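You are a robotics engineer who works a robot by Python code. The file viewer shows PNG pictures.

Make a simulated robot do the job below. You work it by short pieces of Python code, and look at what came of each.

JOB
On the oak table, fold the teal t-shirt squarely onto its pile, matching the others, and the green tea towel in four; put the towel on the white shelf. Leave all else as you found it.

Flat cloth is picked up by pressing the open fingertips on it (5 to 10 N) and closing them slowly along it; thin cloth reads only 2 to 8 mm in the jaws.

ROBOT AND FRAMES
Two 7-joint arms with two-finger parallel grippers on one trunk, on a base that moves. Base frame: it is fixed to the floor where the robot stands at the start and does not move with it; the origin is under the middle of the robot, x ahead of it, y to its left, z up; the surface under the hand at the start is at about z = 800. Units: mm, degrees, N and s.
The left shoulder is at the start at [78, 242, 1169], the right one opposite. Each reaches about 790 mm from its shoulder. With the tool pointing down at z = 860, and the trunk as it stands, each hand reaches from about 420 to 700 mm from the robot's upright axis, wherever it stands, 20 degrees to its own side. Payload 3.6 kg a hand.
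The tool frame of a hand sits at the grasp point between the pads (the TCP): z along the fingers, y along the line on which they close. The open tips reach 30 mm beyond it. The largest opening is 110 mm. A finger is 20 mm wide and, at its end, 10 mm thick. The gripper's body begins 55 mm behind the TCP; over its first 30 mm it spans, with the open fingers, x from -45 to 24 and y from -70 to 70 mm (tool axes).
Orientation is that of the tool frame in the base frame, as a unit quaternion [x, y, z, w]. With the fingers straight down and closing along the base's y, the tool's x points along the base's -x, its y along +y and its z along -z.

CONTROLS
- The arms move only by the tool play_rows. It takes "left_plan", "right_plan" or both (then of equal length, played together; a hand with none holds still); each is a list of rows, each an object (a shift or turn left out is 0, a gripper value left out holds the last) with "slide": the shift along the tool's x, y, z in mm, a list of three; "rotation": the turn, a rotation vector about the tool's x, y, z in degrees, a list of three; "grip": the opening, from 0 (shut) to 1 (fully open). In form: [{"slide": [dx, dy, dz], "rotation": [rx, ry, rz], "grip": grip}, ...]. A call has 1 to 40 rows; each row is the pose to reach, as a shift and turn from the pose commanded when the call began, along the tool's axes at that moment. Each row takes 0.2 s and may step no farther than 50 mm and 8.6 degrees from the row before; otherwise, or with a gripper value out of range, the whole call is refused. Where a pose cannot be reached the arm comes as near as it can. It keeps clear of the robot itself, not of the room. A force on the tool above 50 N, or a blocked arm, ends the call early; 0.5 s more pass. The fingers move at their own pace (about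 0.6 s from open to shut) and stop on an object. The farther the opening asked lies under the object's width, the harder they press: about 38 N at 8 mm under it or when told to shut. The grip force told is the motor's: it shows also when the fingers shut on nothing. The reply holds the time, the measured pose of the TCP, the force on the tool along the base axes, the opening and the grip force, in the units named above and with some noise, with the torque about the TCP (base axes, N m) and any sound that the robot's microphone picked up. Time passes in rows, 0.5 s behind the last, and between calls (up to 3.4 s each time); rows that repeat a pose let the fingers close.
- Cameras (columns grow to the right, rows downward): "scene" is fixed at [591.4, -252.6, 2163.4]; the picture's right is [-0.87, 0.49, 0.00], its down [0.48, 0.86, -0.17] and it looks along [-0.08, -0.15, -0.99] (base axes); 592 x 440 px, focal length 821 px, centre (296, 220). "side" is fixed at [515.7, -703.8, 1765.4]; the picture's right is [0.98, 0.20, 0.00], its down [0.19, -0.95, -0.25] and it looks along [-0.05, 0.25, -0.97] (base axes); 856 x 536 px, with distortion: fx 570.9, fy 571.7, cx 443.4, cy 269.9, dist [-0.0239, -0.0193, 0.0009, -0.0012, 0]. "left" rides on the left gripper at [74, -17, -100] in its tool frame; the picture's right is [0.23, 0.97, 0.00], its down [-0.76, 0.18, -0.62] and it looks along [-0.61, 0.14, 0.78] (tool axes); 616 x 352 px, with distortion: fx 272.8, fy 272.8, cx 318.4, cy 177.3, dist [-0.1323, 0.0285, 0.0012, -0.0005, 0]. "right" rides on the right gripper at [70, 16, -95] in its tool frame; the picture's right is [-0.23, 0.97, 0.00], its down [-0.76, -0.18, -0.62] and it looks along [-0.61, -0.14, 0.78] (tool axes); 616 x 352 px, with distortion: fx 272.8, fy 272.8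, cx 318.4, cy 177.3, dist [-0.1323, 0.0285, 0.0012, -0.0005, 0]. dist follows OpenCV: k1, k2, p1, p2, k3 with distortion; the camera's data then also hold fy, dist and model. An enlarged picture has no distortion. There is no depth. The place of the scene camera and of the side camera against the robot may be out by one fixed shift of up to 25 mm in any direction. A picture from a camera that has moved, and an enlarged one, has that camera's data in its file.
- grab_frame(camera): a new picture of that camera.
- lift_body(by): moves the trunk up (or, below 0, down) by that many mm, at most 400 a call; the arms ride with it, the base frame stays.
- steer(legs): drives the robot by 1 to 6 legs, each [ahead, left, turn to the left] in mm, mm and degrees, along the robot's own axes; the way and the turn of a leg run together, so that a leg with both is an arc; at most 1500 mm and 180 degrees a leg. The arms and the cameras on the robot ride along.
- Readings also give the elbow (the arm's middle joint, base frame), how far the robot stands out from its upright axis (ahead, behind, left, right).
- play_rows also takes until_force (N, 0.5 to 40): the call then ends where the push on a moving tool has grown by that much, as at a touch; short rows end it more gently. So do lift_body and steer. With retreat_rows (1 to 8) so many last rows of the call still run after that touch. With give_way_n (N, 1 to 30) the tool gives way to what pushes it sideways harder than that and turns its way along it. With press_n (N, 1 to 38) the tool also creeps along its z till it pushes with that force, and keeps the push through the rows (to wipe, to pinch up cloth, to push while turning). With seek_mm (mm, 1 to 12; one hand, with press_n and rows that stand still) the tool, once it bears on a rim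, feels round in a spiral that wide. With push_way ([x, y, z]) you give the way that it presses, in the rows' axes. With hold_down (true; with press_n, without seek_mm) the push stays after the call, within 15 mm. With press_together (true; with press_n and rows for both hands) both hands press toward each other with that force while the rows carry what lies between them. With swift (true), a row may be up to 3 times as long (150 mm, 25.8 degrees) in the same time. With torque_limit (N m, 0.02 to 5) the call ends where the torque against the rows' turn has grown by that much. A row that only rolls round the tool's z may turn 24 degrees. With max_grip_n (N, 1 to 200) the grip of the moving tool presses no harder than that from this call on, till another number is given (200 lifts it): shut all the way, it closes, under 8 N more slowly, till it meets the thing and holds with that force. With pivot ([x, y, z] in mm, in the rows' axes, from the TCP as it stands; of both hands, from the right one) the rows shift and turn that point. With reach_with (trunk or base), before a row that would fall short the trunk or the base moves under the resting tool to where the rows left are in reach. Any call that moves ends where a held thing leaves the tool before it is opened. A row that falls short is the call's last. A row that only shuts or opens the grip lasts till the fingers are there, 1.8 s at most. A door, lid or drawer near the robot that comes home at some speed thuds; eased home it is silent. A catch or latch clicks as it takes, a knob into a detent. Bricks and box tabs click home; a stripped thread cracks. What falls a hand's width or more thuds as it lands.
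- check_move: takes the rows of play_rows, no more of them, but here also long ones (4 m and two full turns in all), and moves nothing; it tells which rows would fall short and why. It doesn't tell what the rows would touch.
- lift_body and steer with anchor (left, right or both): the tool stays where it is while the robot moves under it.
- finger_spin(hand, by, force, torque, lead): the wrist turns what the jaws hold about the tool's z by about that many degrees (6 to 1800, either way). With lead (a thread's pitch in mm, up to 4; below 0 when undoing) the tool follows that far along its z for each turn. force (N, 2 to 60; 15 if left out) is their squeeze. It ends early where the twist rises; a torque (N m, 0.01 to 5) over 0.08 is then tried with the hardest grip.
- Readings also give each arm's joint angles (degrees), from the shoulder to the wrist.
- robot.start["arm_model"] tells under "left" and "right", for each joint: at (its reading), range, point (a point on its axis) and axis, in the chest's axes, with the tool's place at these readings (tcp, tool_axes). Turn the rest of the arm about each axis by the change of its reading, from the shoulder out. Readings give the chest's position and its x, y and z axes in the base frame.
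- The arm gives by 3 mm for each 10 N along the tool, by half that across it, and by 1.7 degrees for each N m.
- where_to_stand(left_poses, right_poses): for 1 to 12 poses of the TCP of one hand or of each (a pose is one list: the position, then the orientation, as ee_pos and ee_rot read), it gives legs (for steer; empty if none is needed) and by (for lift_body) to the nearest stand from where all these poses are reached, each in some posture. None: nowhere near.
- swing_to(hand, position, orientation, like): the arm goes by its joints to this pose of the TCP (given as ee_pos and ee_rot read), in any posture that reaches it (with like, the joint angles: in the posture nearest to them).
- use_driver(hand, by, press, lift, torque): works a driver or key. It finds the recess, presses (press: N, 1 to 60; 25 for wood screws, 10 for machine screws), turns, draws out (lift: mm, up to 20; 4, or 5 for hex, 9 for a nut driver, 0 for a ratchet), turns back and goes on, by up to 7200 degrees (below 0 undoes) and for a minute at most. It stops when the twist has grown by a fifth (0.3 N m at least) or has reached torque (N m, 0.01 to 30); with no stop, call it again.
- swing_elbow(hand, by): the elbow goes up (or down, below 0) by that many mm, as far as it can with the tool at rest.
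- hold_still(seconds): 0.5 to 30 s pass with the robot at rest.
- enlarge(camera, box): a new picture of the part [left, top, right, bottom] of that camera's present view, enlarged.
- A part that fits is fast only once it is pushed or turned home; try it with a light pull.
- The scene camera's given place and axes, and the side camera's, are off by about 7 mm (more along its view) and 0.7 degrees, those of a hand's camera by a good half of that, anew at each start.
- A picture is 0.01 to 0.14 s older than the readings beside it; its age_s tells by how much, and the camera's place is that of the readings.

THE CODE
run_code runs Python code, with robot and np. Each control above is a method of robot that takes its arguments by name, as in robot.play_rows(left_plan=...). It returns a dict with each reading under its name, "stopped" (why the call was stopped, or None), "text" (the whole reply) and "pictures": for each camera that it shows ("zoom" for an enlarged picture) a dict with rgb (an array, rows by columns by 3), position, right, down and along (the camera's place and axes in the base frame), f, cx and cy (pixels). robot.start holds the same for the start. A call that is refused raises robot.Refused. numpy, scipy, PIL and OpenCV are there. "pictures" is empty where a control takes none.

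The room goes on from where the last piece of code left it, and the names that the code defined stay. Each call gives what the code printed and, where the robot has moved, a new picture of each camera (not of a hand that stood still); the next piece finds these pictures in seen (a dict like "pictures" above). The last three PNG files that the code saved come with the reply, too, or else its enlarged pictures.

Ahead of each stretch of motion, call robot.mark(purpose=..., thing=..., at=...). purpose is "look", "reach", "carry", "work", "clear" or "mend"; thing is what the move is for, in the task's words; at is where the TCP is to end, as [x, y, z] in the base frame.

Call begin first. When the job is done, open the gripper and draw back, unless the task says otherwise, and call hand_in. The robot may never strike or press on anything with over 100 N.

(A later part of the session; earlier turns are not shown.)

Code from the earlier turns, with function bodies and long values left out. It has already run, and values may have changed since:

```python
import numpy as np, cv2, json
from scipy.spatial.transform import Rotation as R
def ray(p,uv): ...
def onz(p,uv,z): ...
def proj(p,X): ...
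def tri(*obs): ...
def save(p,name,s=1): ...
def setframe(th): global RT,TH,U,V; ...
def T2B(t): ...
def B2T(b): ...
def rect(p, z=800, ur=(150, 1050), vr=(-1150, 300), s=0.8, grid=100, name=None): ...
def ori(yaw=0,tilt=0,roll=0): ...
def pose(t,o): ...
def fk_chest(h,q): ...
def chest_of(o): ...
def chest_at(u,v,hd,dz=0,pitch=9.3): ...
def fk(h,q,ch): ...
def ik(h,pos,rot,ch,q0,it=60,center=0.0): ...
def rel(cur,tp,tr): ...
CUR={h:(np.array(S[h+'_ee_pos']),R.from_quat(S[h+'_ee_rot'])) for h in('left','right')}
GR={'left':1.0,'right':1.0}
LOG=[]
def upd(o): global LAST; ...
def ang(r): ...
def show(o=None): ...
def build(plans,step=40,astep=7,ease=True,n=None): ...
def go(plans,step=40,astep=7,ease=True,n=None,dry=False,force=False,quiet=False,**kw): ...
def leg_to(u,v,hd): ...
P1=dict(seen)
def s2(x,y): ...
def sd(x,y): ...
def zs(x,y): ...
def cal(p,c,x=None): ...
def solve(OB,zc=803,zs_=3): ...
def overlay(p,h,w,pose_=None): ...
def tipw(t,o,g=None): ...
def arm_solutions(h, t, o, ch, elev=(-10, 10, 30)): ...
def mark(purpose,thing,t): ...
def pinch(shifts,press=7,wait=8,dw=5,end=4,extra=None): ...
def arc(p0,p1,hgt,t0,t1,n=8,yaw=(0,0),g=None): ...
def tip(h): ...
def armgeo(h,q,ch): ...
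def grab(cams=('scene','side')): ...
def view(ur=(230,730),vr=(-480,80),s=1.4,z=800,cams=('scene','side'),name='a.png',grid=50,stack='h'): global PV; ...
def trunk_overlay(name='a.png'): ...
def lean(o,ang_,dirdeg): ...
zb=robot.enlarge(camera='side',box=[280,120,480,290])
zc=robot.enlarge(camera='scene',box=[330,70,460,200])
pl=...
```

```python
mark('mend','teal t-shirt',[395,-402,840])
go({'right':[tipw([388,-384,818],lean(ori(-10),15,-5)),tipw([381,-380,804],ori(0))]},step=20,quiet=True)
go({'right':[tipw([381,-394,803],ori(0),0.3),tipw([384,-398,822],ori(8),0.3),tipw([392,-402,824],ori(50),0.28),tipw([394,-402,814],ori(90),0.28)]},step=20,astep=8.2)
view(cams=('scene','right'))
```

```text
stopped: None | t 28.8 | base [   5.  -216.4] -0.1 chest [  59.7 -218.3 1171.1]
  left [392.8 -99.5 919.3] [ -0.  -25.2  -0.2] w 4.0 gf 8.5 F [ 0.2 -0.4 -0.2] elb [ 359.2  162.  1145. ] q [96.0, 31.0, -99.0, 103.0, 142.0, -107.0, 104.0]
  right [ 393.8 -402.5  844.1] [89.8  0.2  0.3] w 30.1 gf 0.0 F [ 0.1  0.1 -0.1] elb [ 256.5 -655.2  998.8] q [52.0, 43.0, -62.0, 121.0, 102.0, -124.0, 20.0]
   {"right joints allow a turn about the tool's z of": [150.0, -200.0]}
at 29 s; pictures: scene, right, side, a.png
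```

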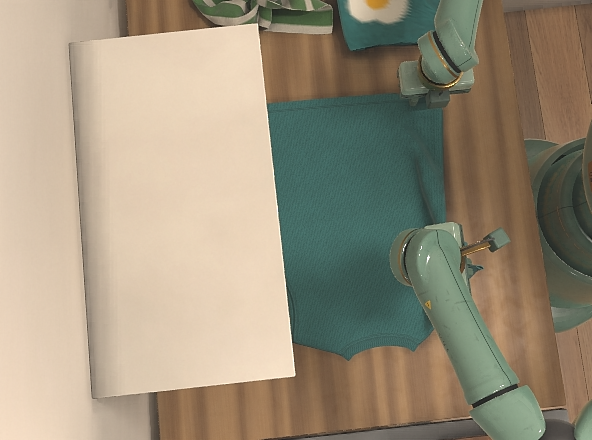

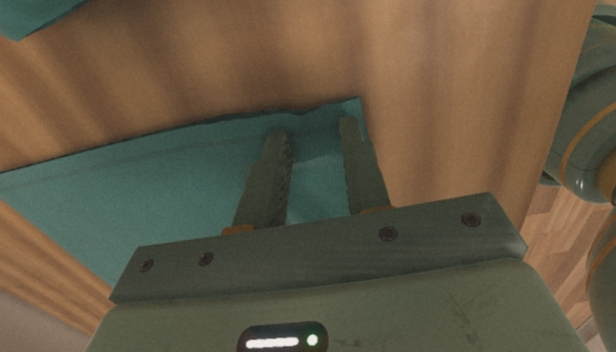

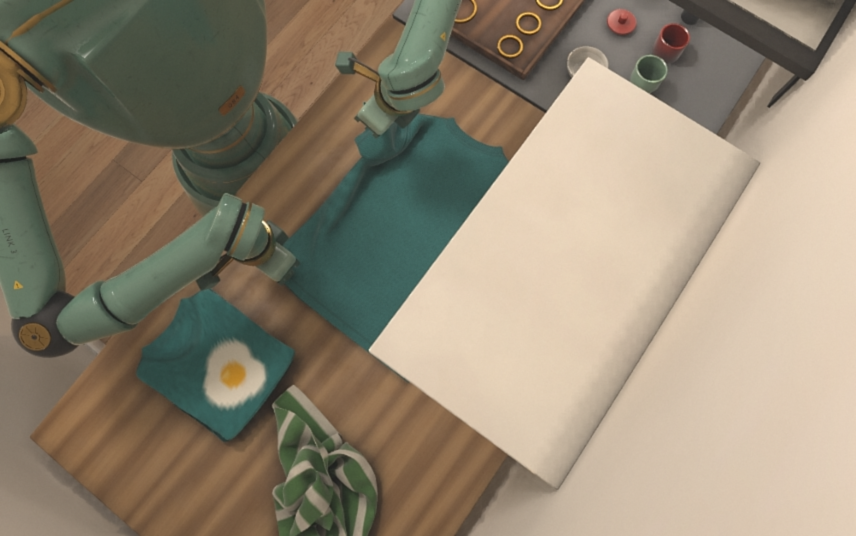

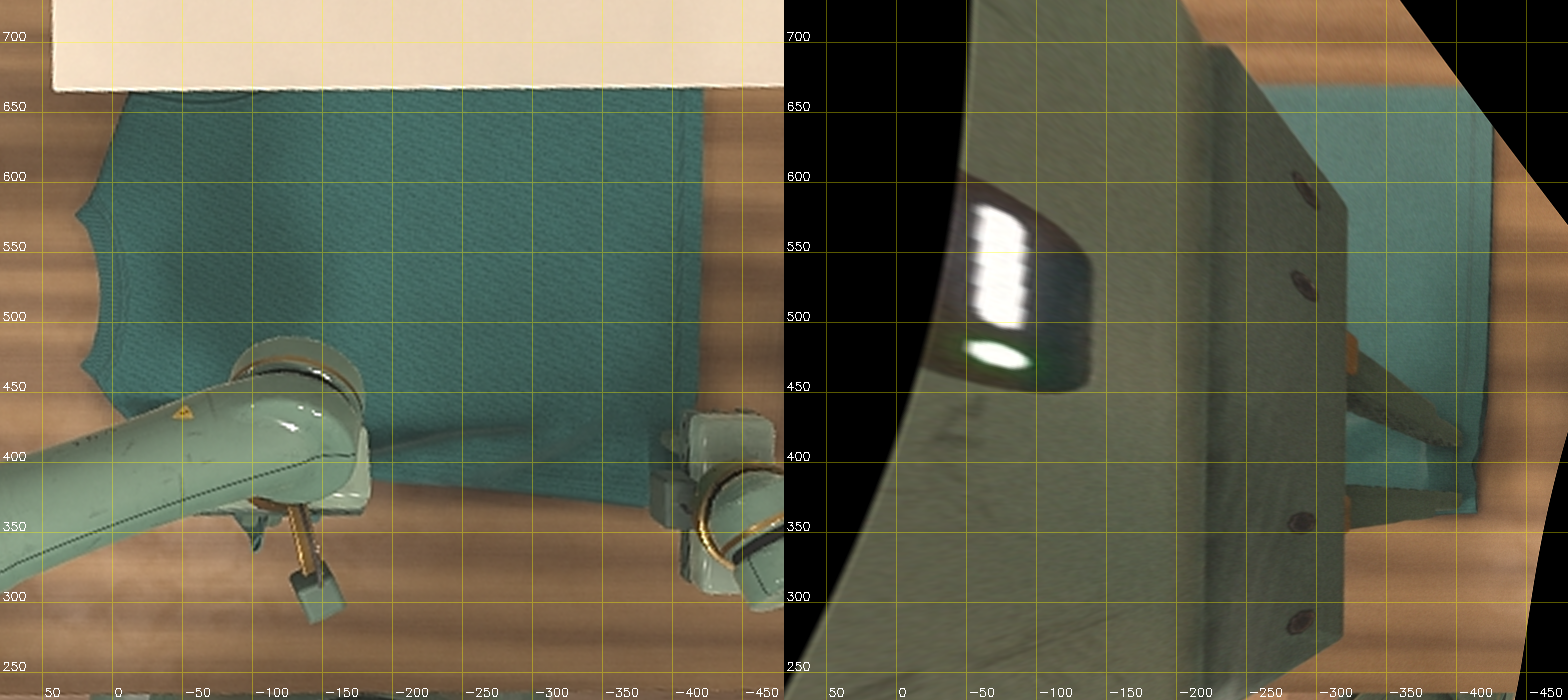

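```python
def pinch(shifts,press=7,wait=7,dw=5,end=4,pre=None,extra=None):
    """shifts: {hand: table-frame shift of the TCP over the closing}; pre: {hand: table point of the tips from which to press}"""
    w0=max(GR[h] for h in shifts)*110;n=max(1,int(round((w0-13)/dw)));rows={}
    for h,sv in shifts.items():
        w0=GR[h]*110;ws=list(np.linspace(w0,13,n+1)[1:])+[0]*end
        s0=CUR[h][1].inv().apply(T2B(np.array(pre[h])-tip(h))) if pre and h in pre else np.zeros(3)
        sl=CUR[h][1].inv().apply(T2B(sv));r=[{'slide':[float(x) for x in s0]} for _ in range(wait)]
        for i,w in enumerate(ws):
            f=min(1,(w0-ws[min(i+1,len(ws)-1)]*0.5-w*0.5)/(w0-4))
            r.append({'slide':[float(x) for x in s0+sl*f],'grip':float(w/110)})
        rows[h+'_plan']=r
    o=upd(robot.play_rows(**rows,press_n=press,**(extra or {})))
    for h in shifts: GR[h]=0
    show(o);return o
mark('reach','teal t-shirt',[402,-401,830])
o=pinch({'right':[12,0,0]},pre={'right':[389,-401,810]})
zb=robot.enlarge(camera='right',box=[200,40,440,210])
```

```text
stopped: None | t 32.0 | base [   5.  -216.4] -0.1 chest [  58.9 -218.1 1171.1]
  left [392.4 -99.4 919.3] [ -0.  -25.1  -0.2] w 4.0 gf 7.6 F [ 0.2 -0.2 -0.1] elb [ 359.2  162.  1145. ] q [95.0, 31.0, -99.0, 103.0, 142.0, -107.0, 104.0]
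  right [ 400.3 -400.6  830.5] [89.8  0.2  0.3] w 4.0 gf 7.0 F [-2.1 -0.   6.8] elb [ 255.  -649.3  992.1] q [51.0, 42.0, -61.0, 118.0, 99.0, -123.0, 17.0]
   {'left_mean force': [0.09, -0.35, -0.14], 'right_mean force': [-1.84, 0.93, 6.95], "right joints allow a turn about the tool's z of": [150.0, -190.0]}
at 32 s; pictures: scene, right, side, 114_zoom.png
```

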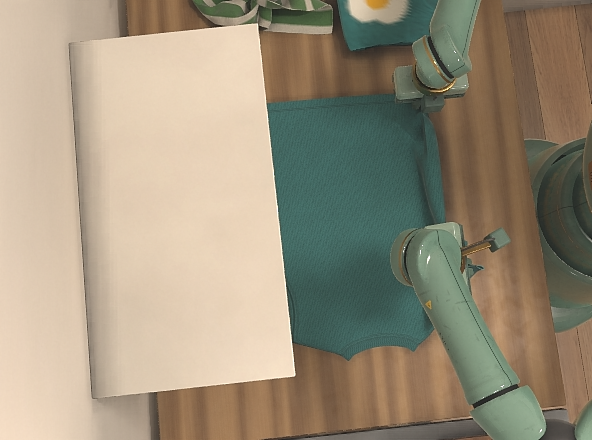

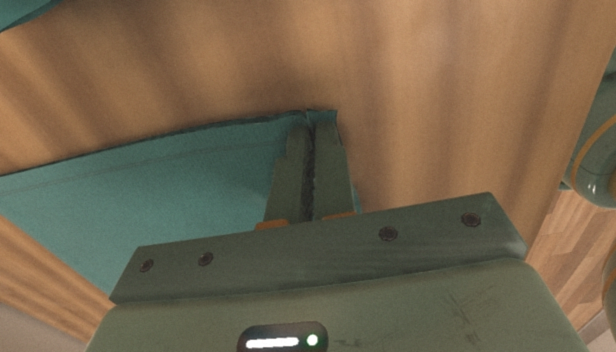

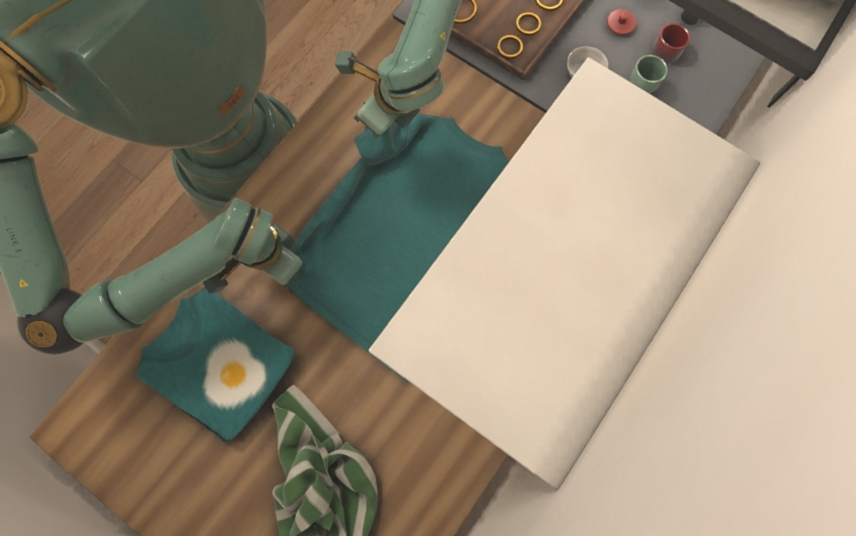

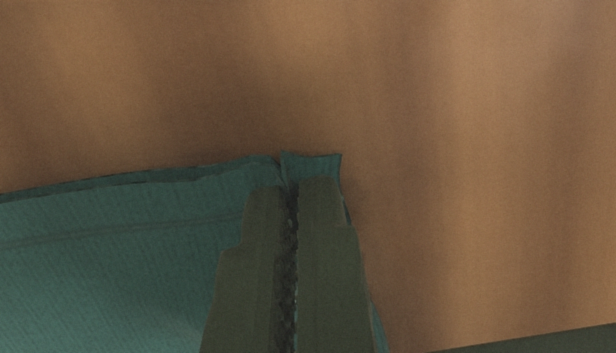

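```python
mark('work','teal t-shirt',[505,-100,880])
pl={'left':[tipw([405,-100,897],ori(0,-25)),tipw([440,-100,893],ori(0,-27)),tipw([472,-100,875],ori(0,-30)),tipw([495,-100,852],ori(0,-32))],
    'right':[tipw([405,-401,817],lean(ori(90),8,0)),tipw([422,-401,832],lean(ori(90),18,0)),tipw([443,-401,833],lean(ori(90),30,0)),tipw([460,-401,824],lean(ori(90),40,0))]}
go(pl,step=18)
view(cams=('scene','left'))
zb=robot.enlarge(camera='right',box=[150,20,500,220])
```

```text
stopped: None | t 34.3 | base [   5.  -216.4] -0.1 chest [  59.8 -218.4 1171.1]
  left [ 511.1 -100.5  877.4] [  0.1 -31.9   0. ] w 4.0 gf 8.3 F [-0.1 -0.1  0. ] elb [ 384.2   64.  1114. ] q [90.0, 13.0, -100.0, 54.0, 154.0, -123.0, 84.0]
  right [ 479.8 -400.6  845.2] [90.1  0.2 40. ] w 3.8 gf 5.0 F [-0.2  0.8 -0.1] elb [ 357.5 -544.7 1052. ] q [76.0, 21.0, -79.0, 57.0, 153.0, -146.0, 7.0]
   {"left joints allow a turn about the tool's z of": [280.0, -100.0], "right joints allow a turn about the tool's z of": [190.0, -190.0]}
at 35 s; pictures: scene, right, left, side, a.png
```

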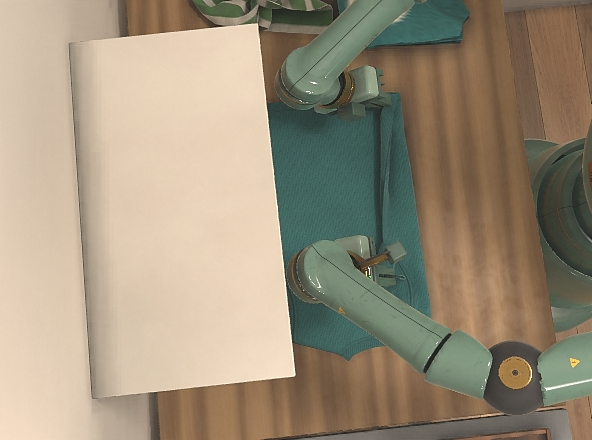

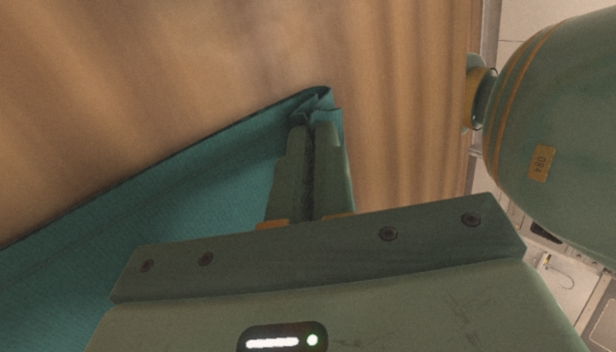

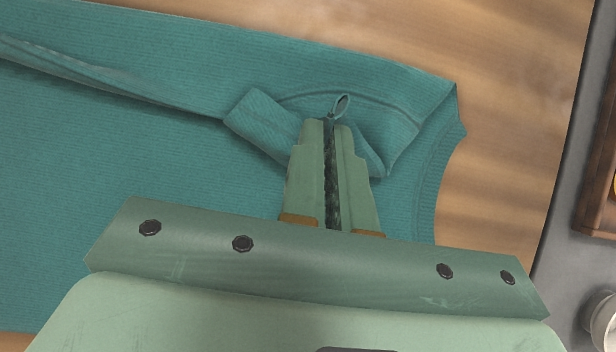

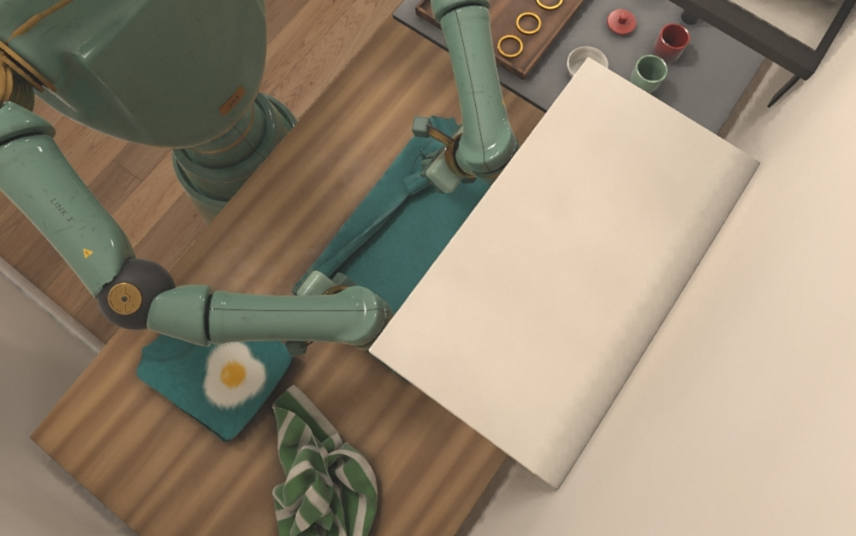

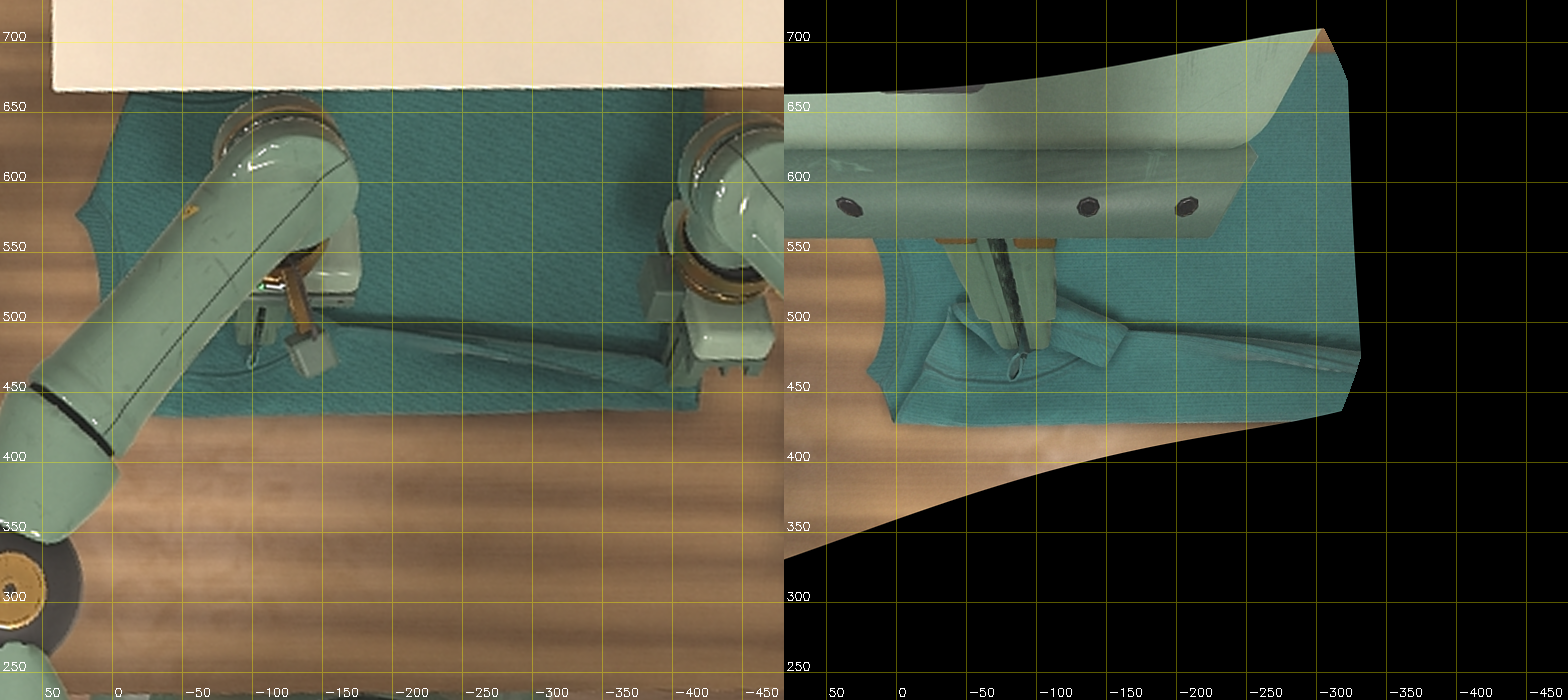

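```python
go({'left':[tipw([501,-100,845],ori(0,-33))],'right':[tipw([468,-401,820],lean(ori(90),42,0))]},step=12,quiet=True)
mark('clear','teal t-shirt',[545,-100,915])
go({'left':[tipw([502,-100,845],ori(0,-33),0.27),tipw([504,-100,846],ori(0,-33),0.28),tipw([528,-100,862],ori(0,-22),0.28),tipw([545,-100,885],ori(0,-5),0.28)],
    'right':[tipw([469,-401,822],lean(ori(90),42,0),0.2),tipw([471,-401,823],lean(ori(90),42,0),0.21),tipw([505,-401,838],lean(ori(90),32,0),0.27),tipw([535,-401,862],lean(ori(90),15,0),0.27)]},step=15,n=10)
view(cams=('scene','left'))
```

```text
stopped: None | t 38.1 | base [   5.  -216.4] -0.1 chest [  59.6 -218.2 1171.1]
  left [548.8 -99.3 914.7] [-0.  -5.  -0.1] w 30.0 gf 0.0 F [-0.1 -0.1 -0.1] elb [ 376.8  117.5 1146.1] q [96.0, 23.0, -96.0, 77.0, 124.0, -102.0, 86.0]
  right [ 542.8 -401.3  890.9] [89.9 -0.1 15.1] w 29.7 gf 0.1 F [-0.1 -0.  -0.2] elb [ 354.8 -568.  1066.1] q [77.0, 25.0, -68.0, 70.0, 126.0, -134.0, 2.0]
   {"left joints allow a turn about the tool's z of": [280.0, -110.0], "right joints allow a turn about the tool's z of": [210.0, -190.0]}
at 38 s; pictures: scene, right, left, side, a.png
```

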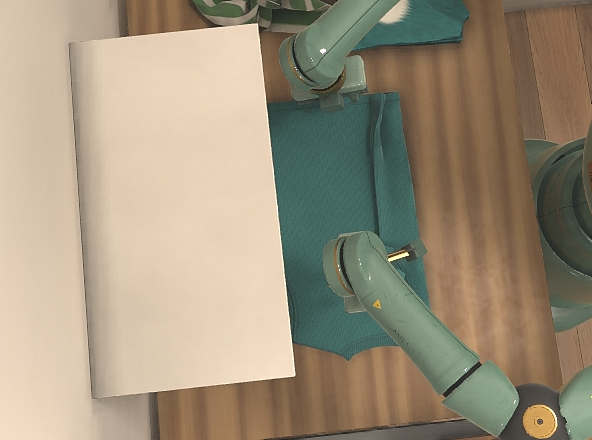

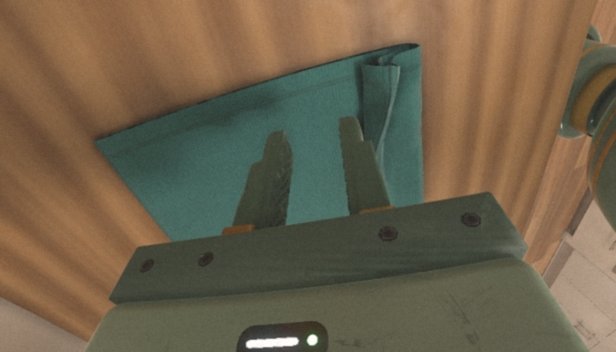

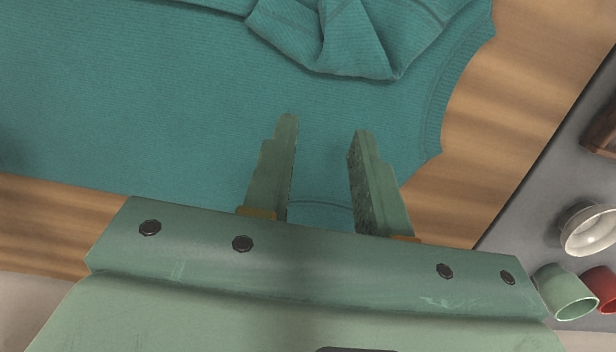

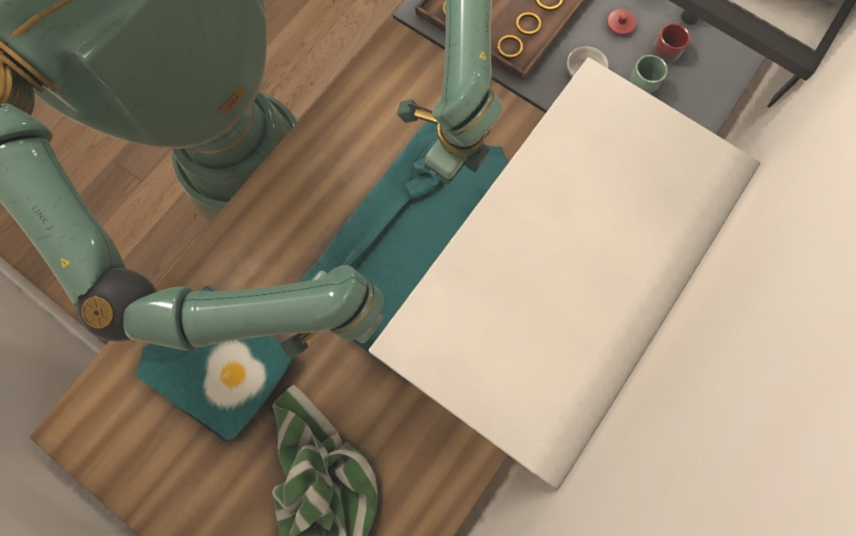

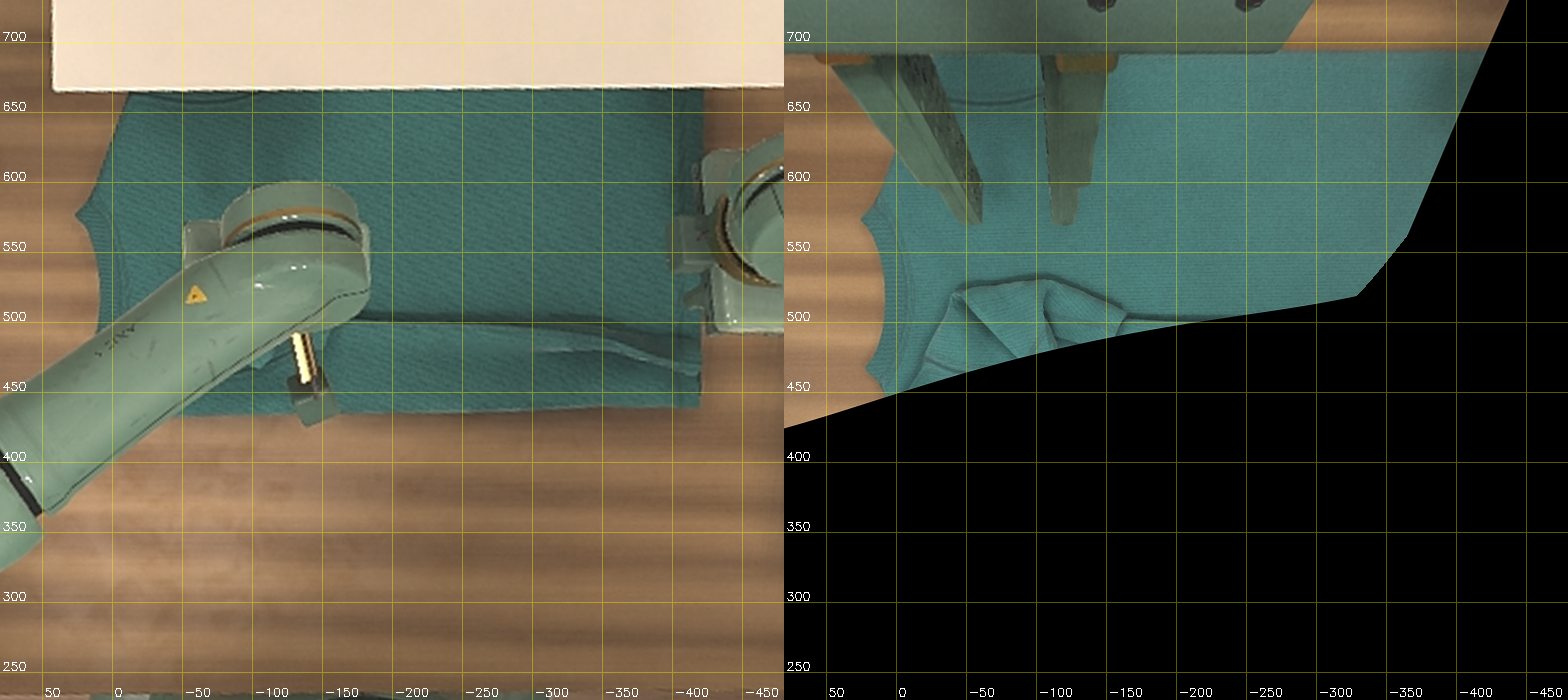

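```python
P2=dict(seen)
za=robot.enlarge(camera='side',box=[350,130,470,240]);zb=robot.enlarge(camera='right',box=[300,20,616,200])
pr=cal(seen['right'],'right')
print('hemF',B2T(onz(pr,[(95,139),(421,44),(170,240)],800)))
# column silhouette in the right camera
for uv in[(566,133),(561,125),(590,27),(589,170)]:
    d=B2T(ray(pr,uv)[0]);o=B2T(pr['position']);t=(-216-o[1])/d[1];print(uv,o+t*d)
```

```text
hemF [[ 677.7 -425.5  800. ]
 [ 426.9 -415.3  800. ]
 [ 682.7 -315.3  800. ]]
(566, 133) [ 142.6 -216.   760.4]
(561, 125) [ 128.7 -216.   740.6]
(590, 27) [-410.4 -216.   407.7]
(589, 170) [ 194.3 -216.   835. ]
at 38 s; pictures: 129_zoom.png, 130_zoom.png
```

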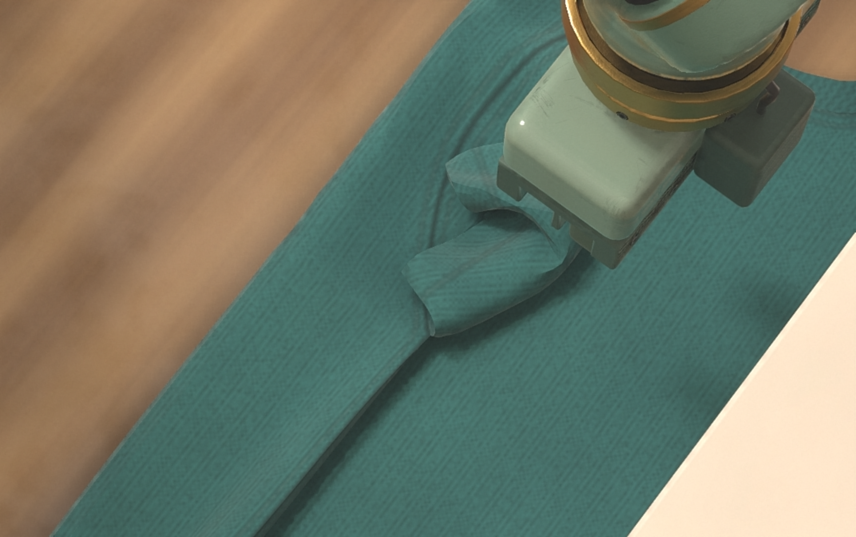

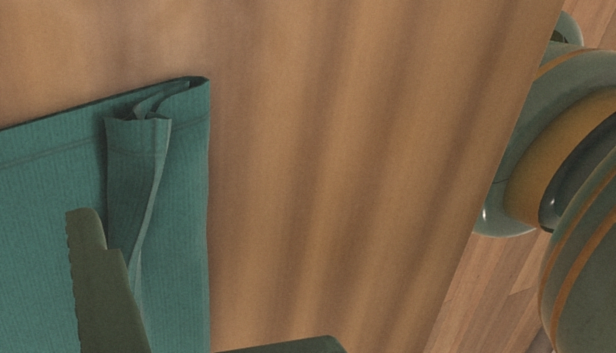

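```python
def tp(t,o):
    w=tipw(t,o);return pose(w[0],o)
for name,l,r in[('vert',[tp([750,-100,802],ori(0))],[tp([675,-400,800],ori(90))]),
                ('tilt20',[tp([750,-100,802],ori(0,20))],[tp([675,-400,800],ori(90))]),
                ('l only',[tp([750,-100,802],ori(0))],None),('r only',None,[tp([675,-400,800],ori(90))]),
                ('l tilt20',[tp([750,-100,802],ori(0,20))],None)]:
    kw={}
    if l:kw['left_poses']=l
    if r:kw['right_poses']=r
    print(name,robot.where_to_stand(**kw)['text'].replace('\n',' '))
print([list(o.get('pictures',{})) for o in LOG[-4:]])
pl40=[o for o in LOG if 'right' in o.get('pictures',{})]
for o in pl40[-3:]: print(o['clock'])
```

```text
vert legs: [[150.0, -75.0, 0.0]] by: 0.0
tilt20 legs: [[150.0, 0.0, 0.0]] by: 0.0
l only legs: [[150.0, -75.0, 0.0], [0.0, 0.0, -15.0]] by: 0.0
r only legs: [[150.0, 0.0, 0.0]] by: 0.0
l tilt20 legs: [[150.0, -75.0, 0.0]] by: 0.0
[[], [], [], []]
at 38 s; pictures: scene, side
```

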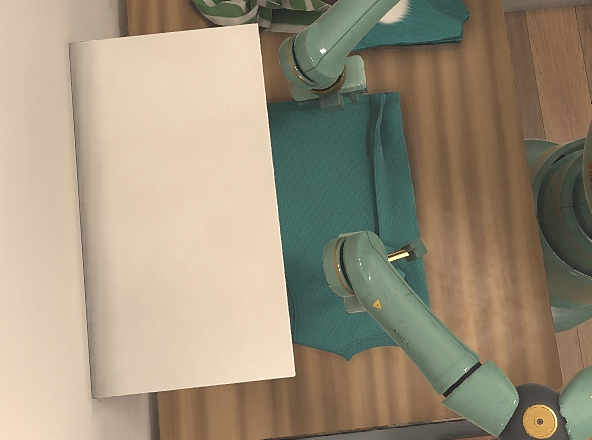

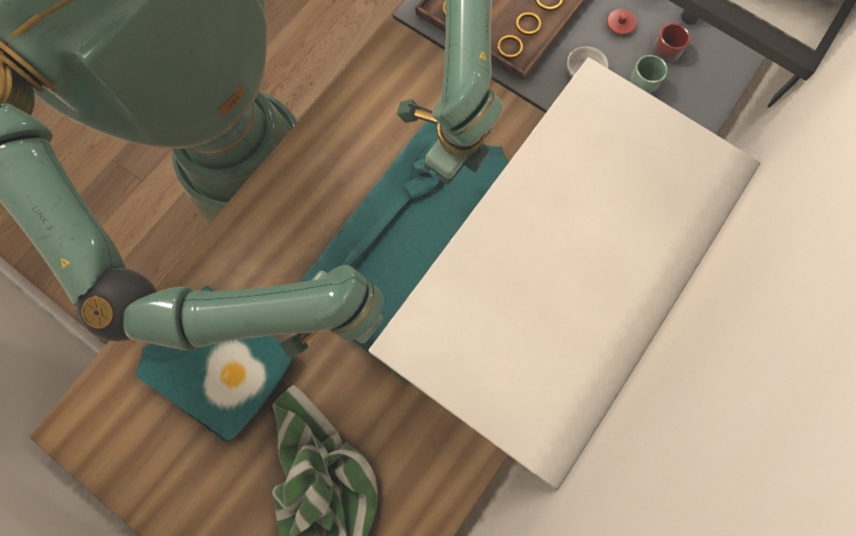

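```python
def handcam(h,pos,rot):
    p0=P1[h];o=[o for o in LOG if o.get('clock')==4.5][0];r0=R.from_quat(o[h+'_ee_rot']);t0=np.array(o[h+'_ee_pos'])
    q=dict(p0);D=rot*r0.inv();q['position']=pos+D.apply(p0['position']-t0)
    for k in('right','down','along'): q[k]=D.apply(p0[k])
    return cal(q,h)
o=[o for o in LOG if abs(o.get('clock',0)-34.3)<0.05][0]
pc=handcam('right',np.array(o['right_ee_pos']),R.from_quat(o['right_ee_rot']))
X_,e=tri((pc,(541,162)),(cal(seen['side'],'side'),(231,101)));print('label',B2T(X_),e)
for uv in[(482,150),(484,170),(495,190),(497,165),(503,172),(540,230),(600,265),(470,120),(488,120),(470,128),(470,200)]:
    d=B2T(ray(pc,uv)[0]);o_=B2T(pc['position']);t=(-218-o_[1])/d[1];t2=(798-o_[2])/d[2];print(uv,'sagittal',o_+t*d,'z=798',o_+t2*d)
z=robot.enlarge(camera='right',box=[500,0,616,260])
z2=robot.enlarge(camera='side',box=[140,60,320,240])
```

```text
label [ 165.9 -222.6  889.5] [0.4, 0.4]
(482, 150) sagittal [ 174.7 -218.   811.9] z=798 [ 134.9 -189.3  798. ]
(484, 170) sagittal [ 216.8 -218.   833.9] z=798 [ 106.9 -128.   798. ]
(495, 190) sagittal [ 246.1 -218.   861.6] z=798 [  4.3   0.2 798. ]
(497, 165) sagittal [ 197.  -218.   843.5] z=798 [ 33.6 -92.2 798. ]
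(503, 172) sagittal [ 207.  -218.   855.8] z=798 [-25.  -33.8 798. ]
(540, 230) sagittal [ 277.9 -218.   925.5] z=798 [-2658.4  2765.8   798. ]
(600, 265) sagittal [ 287.7 -218.   982.8] z=798 [ 1257.  -1242.6   798. ]
(470, 120) sagittal [ 101.5 -218.   757.9] z=798 [ 198.  -275.7  798. ]
(488, 120) sagittal [  86.7 -218.   783.2] z=798 [ 129.5 -242.8  798. ]
(470, 128) sagittal [ 126.  -218.   769.6] z=798 [ 194.9 -261.7  798. ]
(470, 200) sagittal [ 279.7 -218.   845.1] z=798 [150.1 -85.4 798. ]
at 38 s; pictures: 137_zoom.png, 138_zoom.png
```

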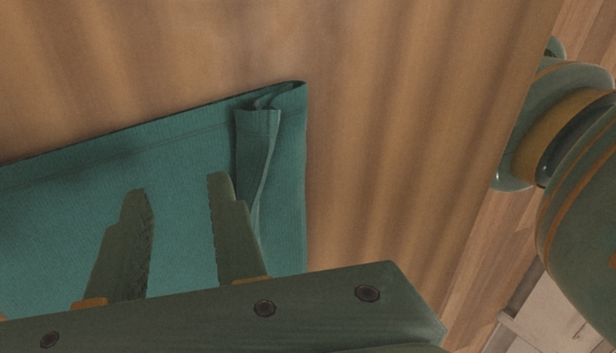

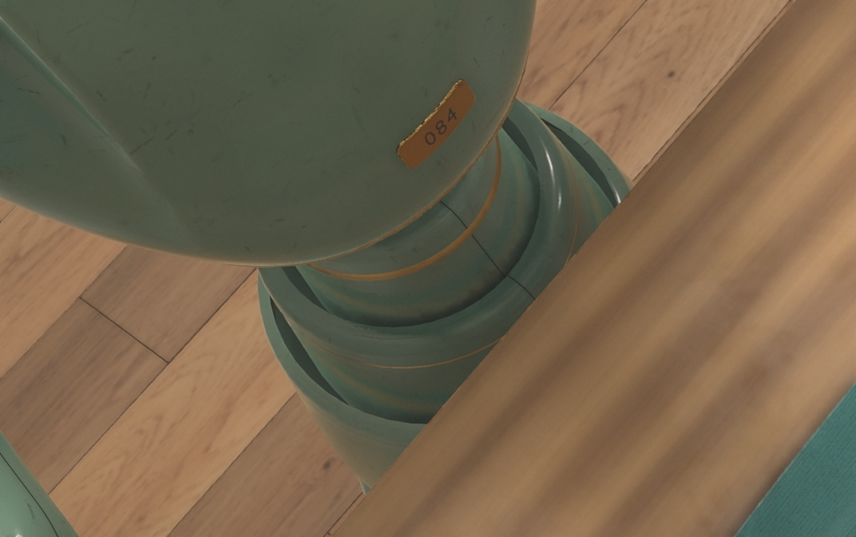

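```python
p=cal(seen['right'],'right');im=cv2.resize(p['rgb'][0:260,480:616],None,fx=4,fy=4,interpolation=cv2.INTER_CUBIC)
for z in(700,760,800,840,880):
    for u in(80,110,140,170,200):
        uv=(proj(p,T2B([u,-218,z]))[0]-[480,0]+0.4)*4;c=tuple(np.round(uv).astype(int));cv2.circle(im,c,3,(255,0,0) if z==800 else (255,255,0),-1)
        if u in(80,200): cv2.putText(im,f'{u},{z}',c,0,0.4,(255,255,255),1)
uv=(proj(p,T2B([[236,v,798] for v in range(-500,0,20)]))-[480,0]+0.4)*4;cv2.polylines(im,[np.round(uv).astype(np.int32)],False,(0,0,255),1)
save(im,'a.png')
```

```text
at 38 s; pictures: a.png
```

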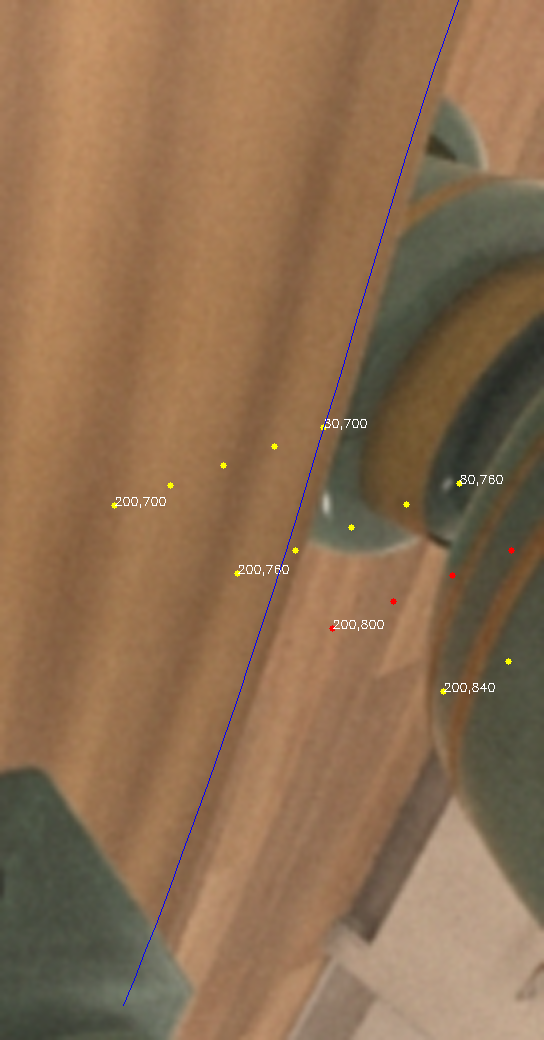

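```python
mark('look','white shelf',[545,-100,985])
go({'left':[([545,-100,955],ori(0,35)),([545,-100,985],ori(0,76))]},astep=8.2)
save(seen['left'],'a.png',1)
```

```text
stopped: None | t 40.9 | base [   5.  -216.4] -0.1 chest [  59.3 -218.5 1172.2]
  left [543.5 -99.8 985.1] [-0.2 75.9  0.5] w 30.0 gf 0.0 F [-0.4 -0.1 -0.8] elb [ 344.1  178.5 1107.9] q [88.0, 35.0, -106.0, 124.0, 28.0, -109.0, 138.0]
  right [ 542.7 -401.2  890.8] [89.9 -0.  15.2] w 29.7 gf 0.0 F [ 0.1  0.2 -0.2] elb [ 354.2 -567.1 1066.1] q [77.0, 25.0, -68.0, 70.0, 126.0, -134.0, 2.0]
   {"left joints allow a turn about the tool's z of": [350.0, -130.0]}
at 41 s; pictures: scene, left, side, a.png
```

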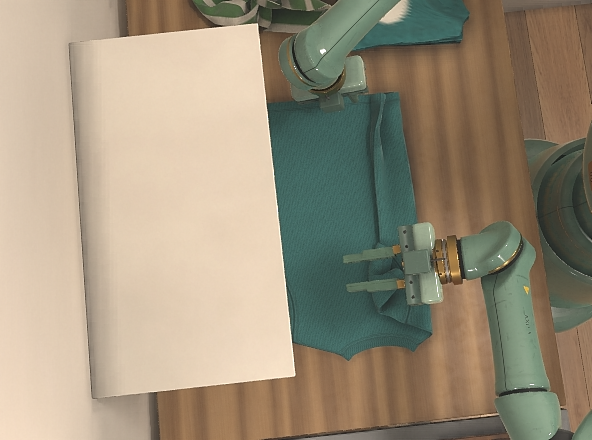

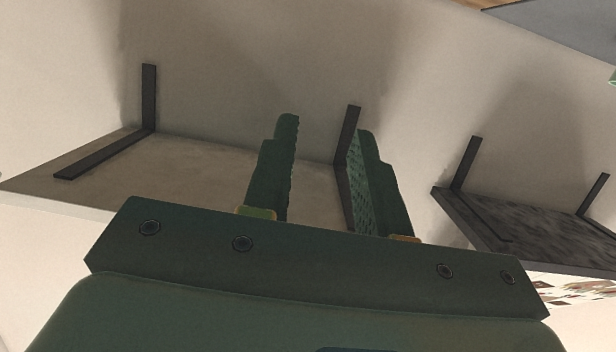

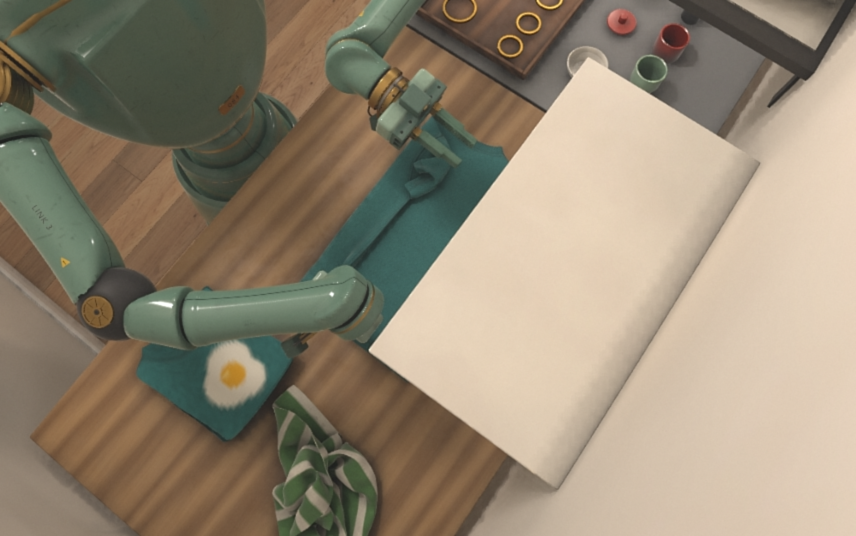

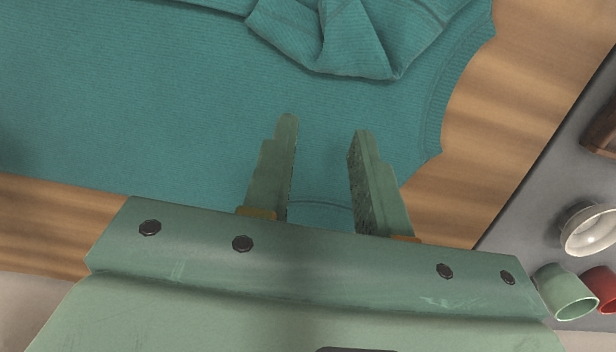

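```python
p=cal(seen['left'],'left')
def onu(p,uv,u):
    d=B2T(ray(p,uv));o=B2T(p['position']);return o+d*((u-o[0])/d[:,0])[:,None]
print('front edge bottom/top',onu(p,[(0,189),(110,209),(0,203),(105,222)],666))
print('wall line',onu(p,[(128,127),(230,145),(330,163),(148,64),(354,105),(148,131)],915))
print('bracket end',B2T(onz(p,[(62,178)],1110)))
z=robot.enlarge(camera='left',box=[0,100,200,240])
view(cams=('scene','side'),ur=(380,680),s=1.4)
z=robot.enlarge(camera='side',box=[370,110,490,230])
```

```text
front edge bottom/top [[ 666.  -408.3 1121.6]
 [ 666.  -287.  1121.2]
 [ 666.  -413.6 1140. ]
 [ 666.  -295.  1139.6]]
wall line [[ 915.  -412.5 1122.6]
 [ 915.  -218.8 1122. ]
 [ 915.   -28.3 1120.6]
 [ 915.  -373.8 1003.5]
 [ 915.   -12.5 1003.9]
 [ 915.  -373.7 1123.5]]
bracket end [[ 689.6 -357.5 1110. ]]
at 41 s; pictures: a.png
```

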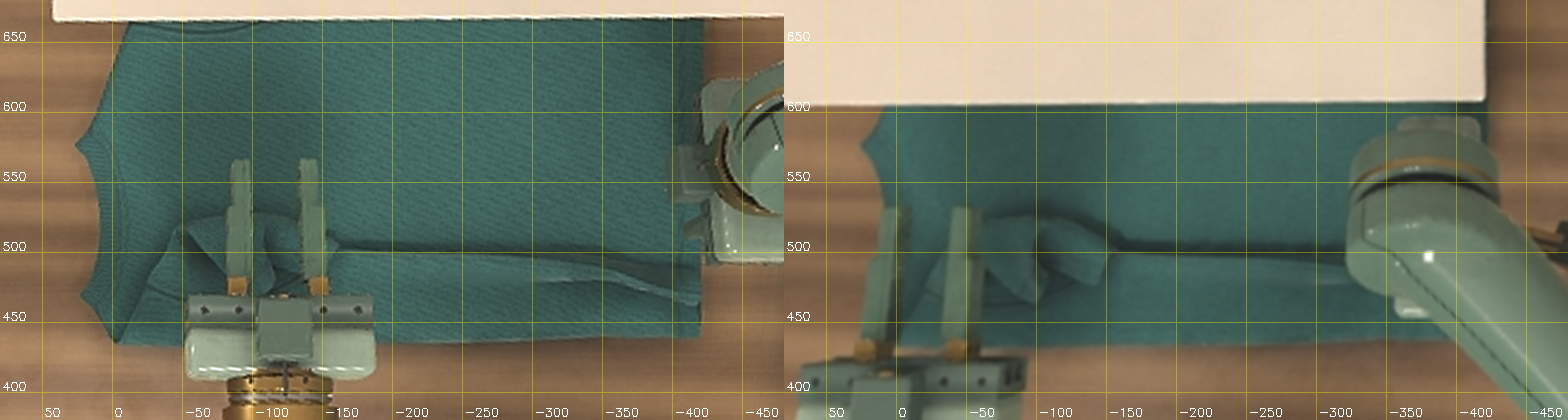

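```python
za=robot.enlarge(camera='side',box=[380,120,480,220])['pictures']['zoom'];zb=robot.enlarge(camera='scene',box=[350,230,450,360])['pictures']['zoom']
save(za,'a.png');save(zb,'b.png',1.3);save(P2['left']['rgb'][0:110,200:520],'c.png',3)
```

```text
at 41 s; pictures: a.png, b.png, c.png
```

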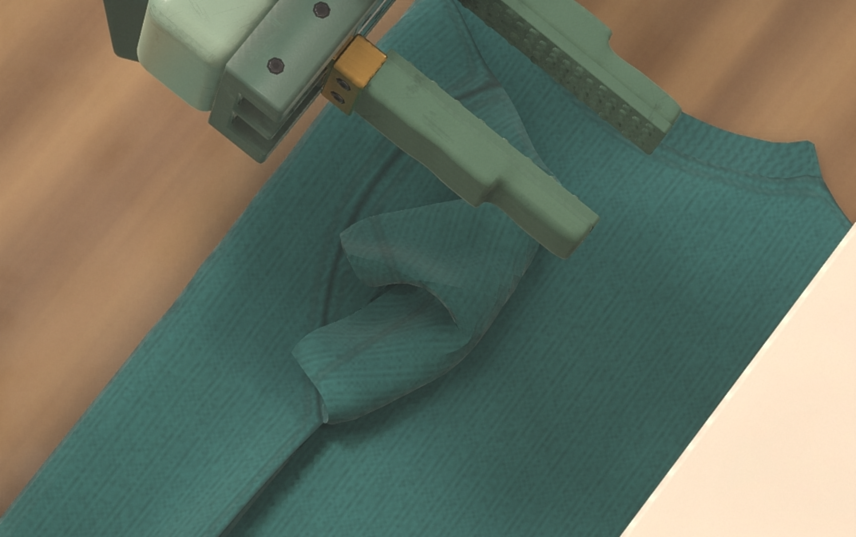

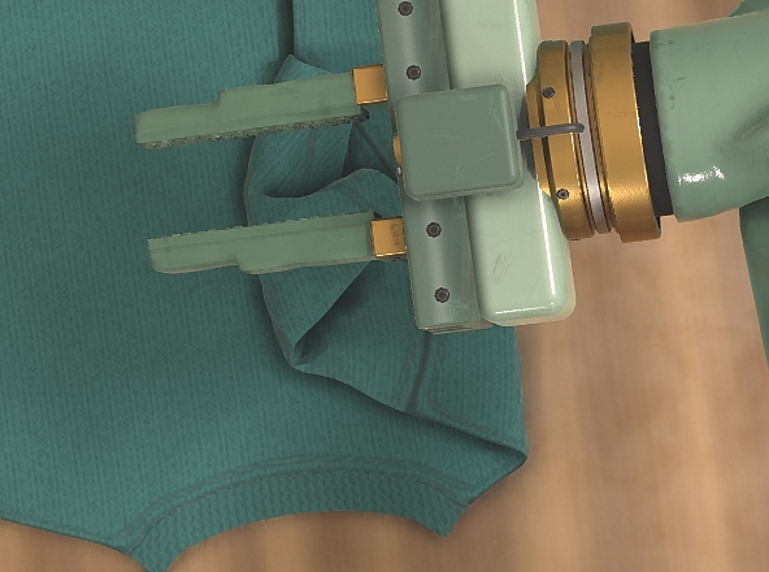

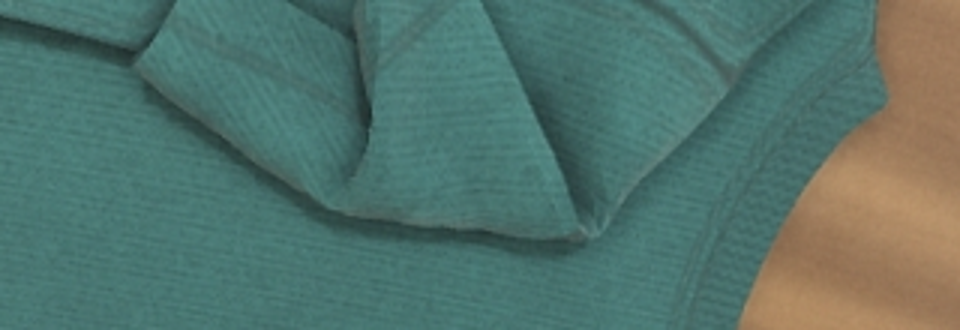

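```python
A=cal(za,'side');B=cal(zb,'scene');Lp=cal(P2['left'],'left')
def l3(x,y): return (200+x/3-0.33,y/3-0.33)
def sb(x,y): return (x/1.3,y/1.3)
for n,ob in[('armpit crease',[(A,(323,422)),(B,sb(290,56)),(Lp,l3(132,65))]),('shoulder crease',[(B,sb(294,366)),(Lp,l3(588,238))]),('pleat root',[(A,(462,345)),(B,sb(248,192)),(Lp,l3(335,208))]),('pleat top',[(A,(405,284)),(B,sb(375,169)),(Lp,l3(357,20))])]:
    X_,e=tri(*ob);print(n,B2T(X_),e)
for z in(805,815,825): print(z,B2T(onz(A,[(340,235),(355,283),(292,352)],z)))
```

```text
armpit crease [ 505.4 -161.   811.2] [0.2, 1.3, 1.1]
shoulder crease [518.9 -44.7 810.1] [1.4, 1.4]
pleat root [ 527.1 -110.2  810.8] [1.0, 0.2, 0.9]
pleat top [ 487.8 -111.   815.4] [12.1, 8.7, 3.8]
805 [[ 467.1 -101.1  805. ]
 [ 481.9 -112.3  805. ]
 [ 479.8 -145.3  805. ]]
815 [[ 470.3 -104.6  815. ]
 [ 485.  -115.7  815. ]
 [ 482.9 -148.3  815. ]]
825 [[ 473.5 -108.   825. ]
 [ 488.  -119.   825. ]
 [ 486.  -151.3  825. ]]
at 41 s; pictures: none, as the robot has not moved
```

```python
oS=lean(ori(-90),5,180)
mark('work','teal t-shirt',[450,-118,838])
go({'left':[([490,-108,925],ori(-35,40),0.1),tipw([455,-118,845],lean(ori(-80),8,180),0.03),tipw([452,-118,815],oS,0.03)]},astep=8.2,step=30)
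view(cams=('left',),ur=(380,680),vr=(-300,60),s=2.2,z=805)
```

```text
stopped: None | t 45.2 | base [   5.  -216.4] -0.1 chest [  59.7 -218.3 1171.5]
  left [ 449.8 -118.8  845.9] [-90.2   0.1   5. ] w 2.5 gf 0.1 F [ 0.  -0.1  0.2] elb [ 376.2  116.1 1196. ] q [108.0, 22.0, -126.0, 107.0, 100.0, -66.0, 14.0]
  right [ 543.3 -401.1  891.1] [89.9 -0.  15.2] w 29.7 gf 0.2 F [ 0.   0.2 -0.2] elb [ 355.1 -566.7 1066. ] q [77.0, 25.0, -68.0, 70.0, 126.0, -134.0, 2.0]
   {"left joints allow a turn about the tool's z of": [190.0, -160.0]}
at 45 s; pictures: scene, left, side, a.png
```

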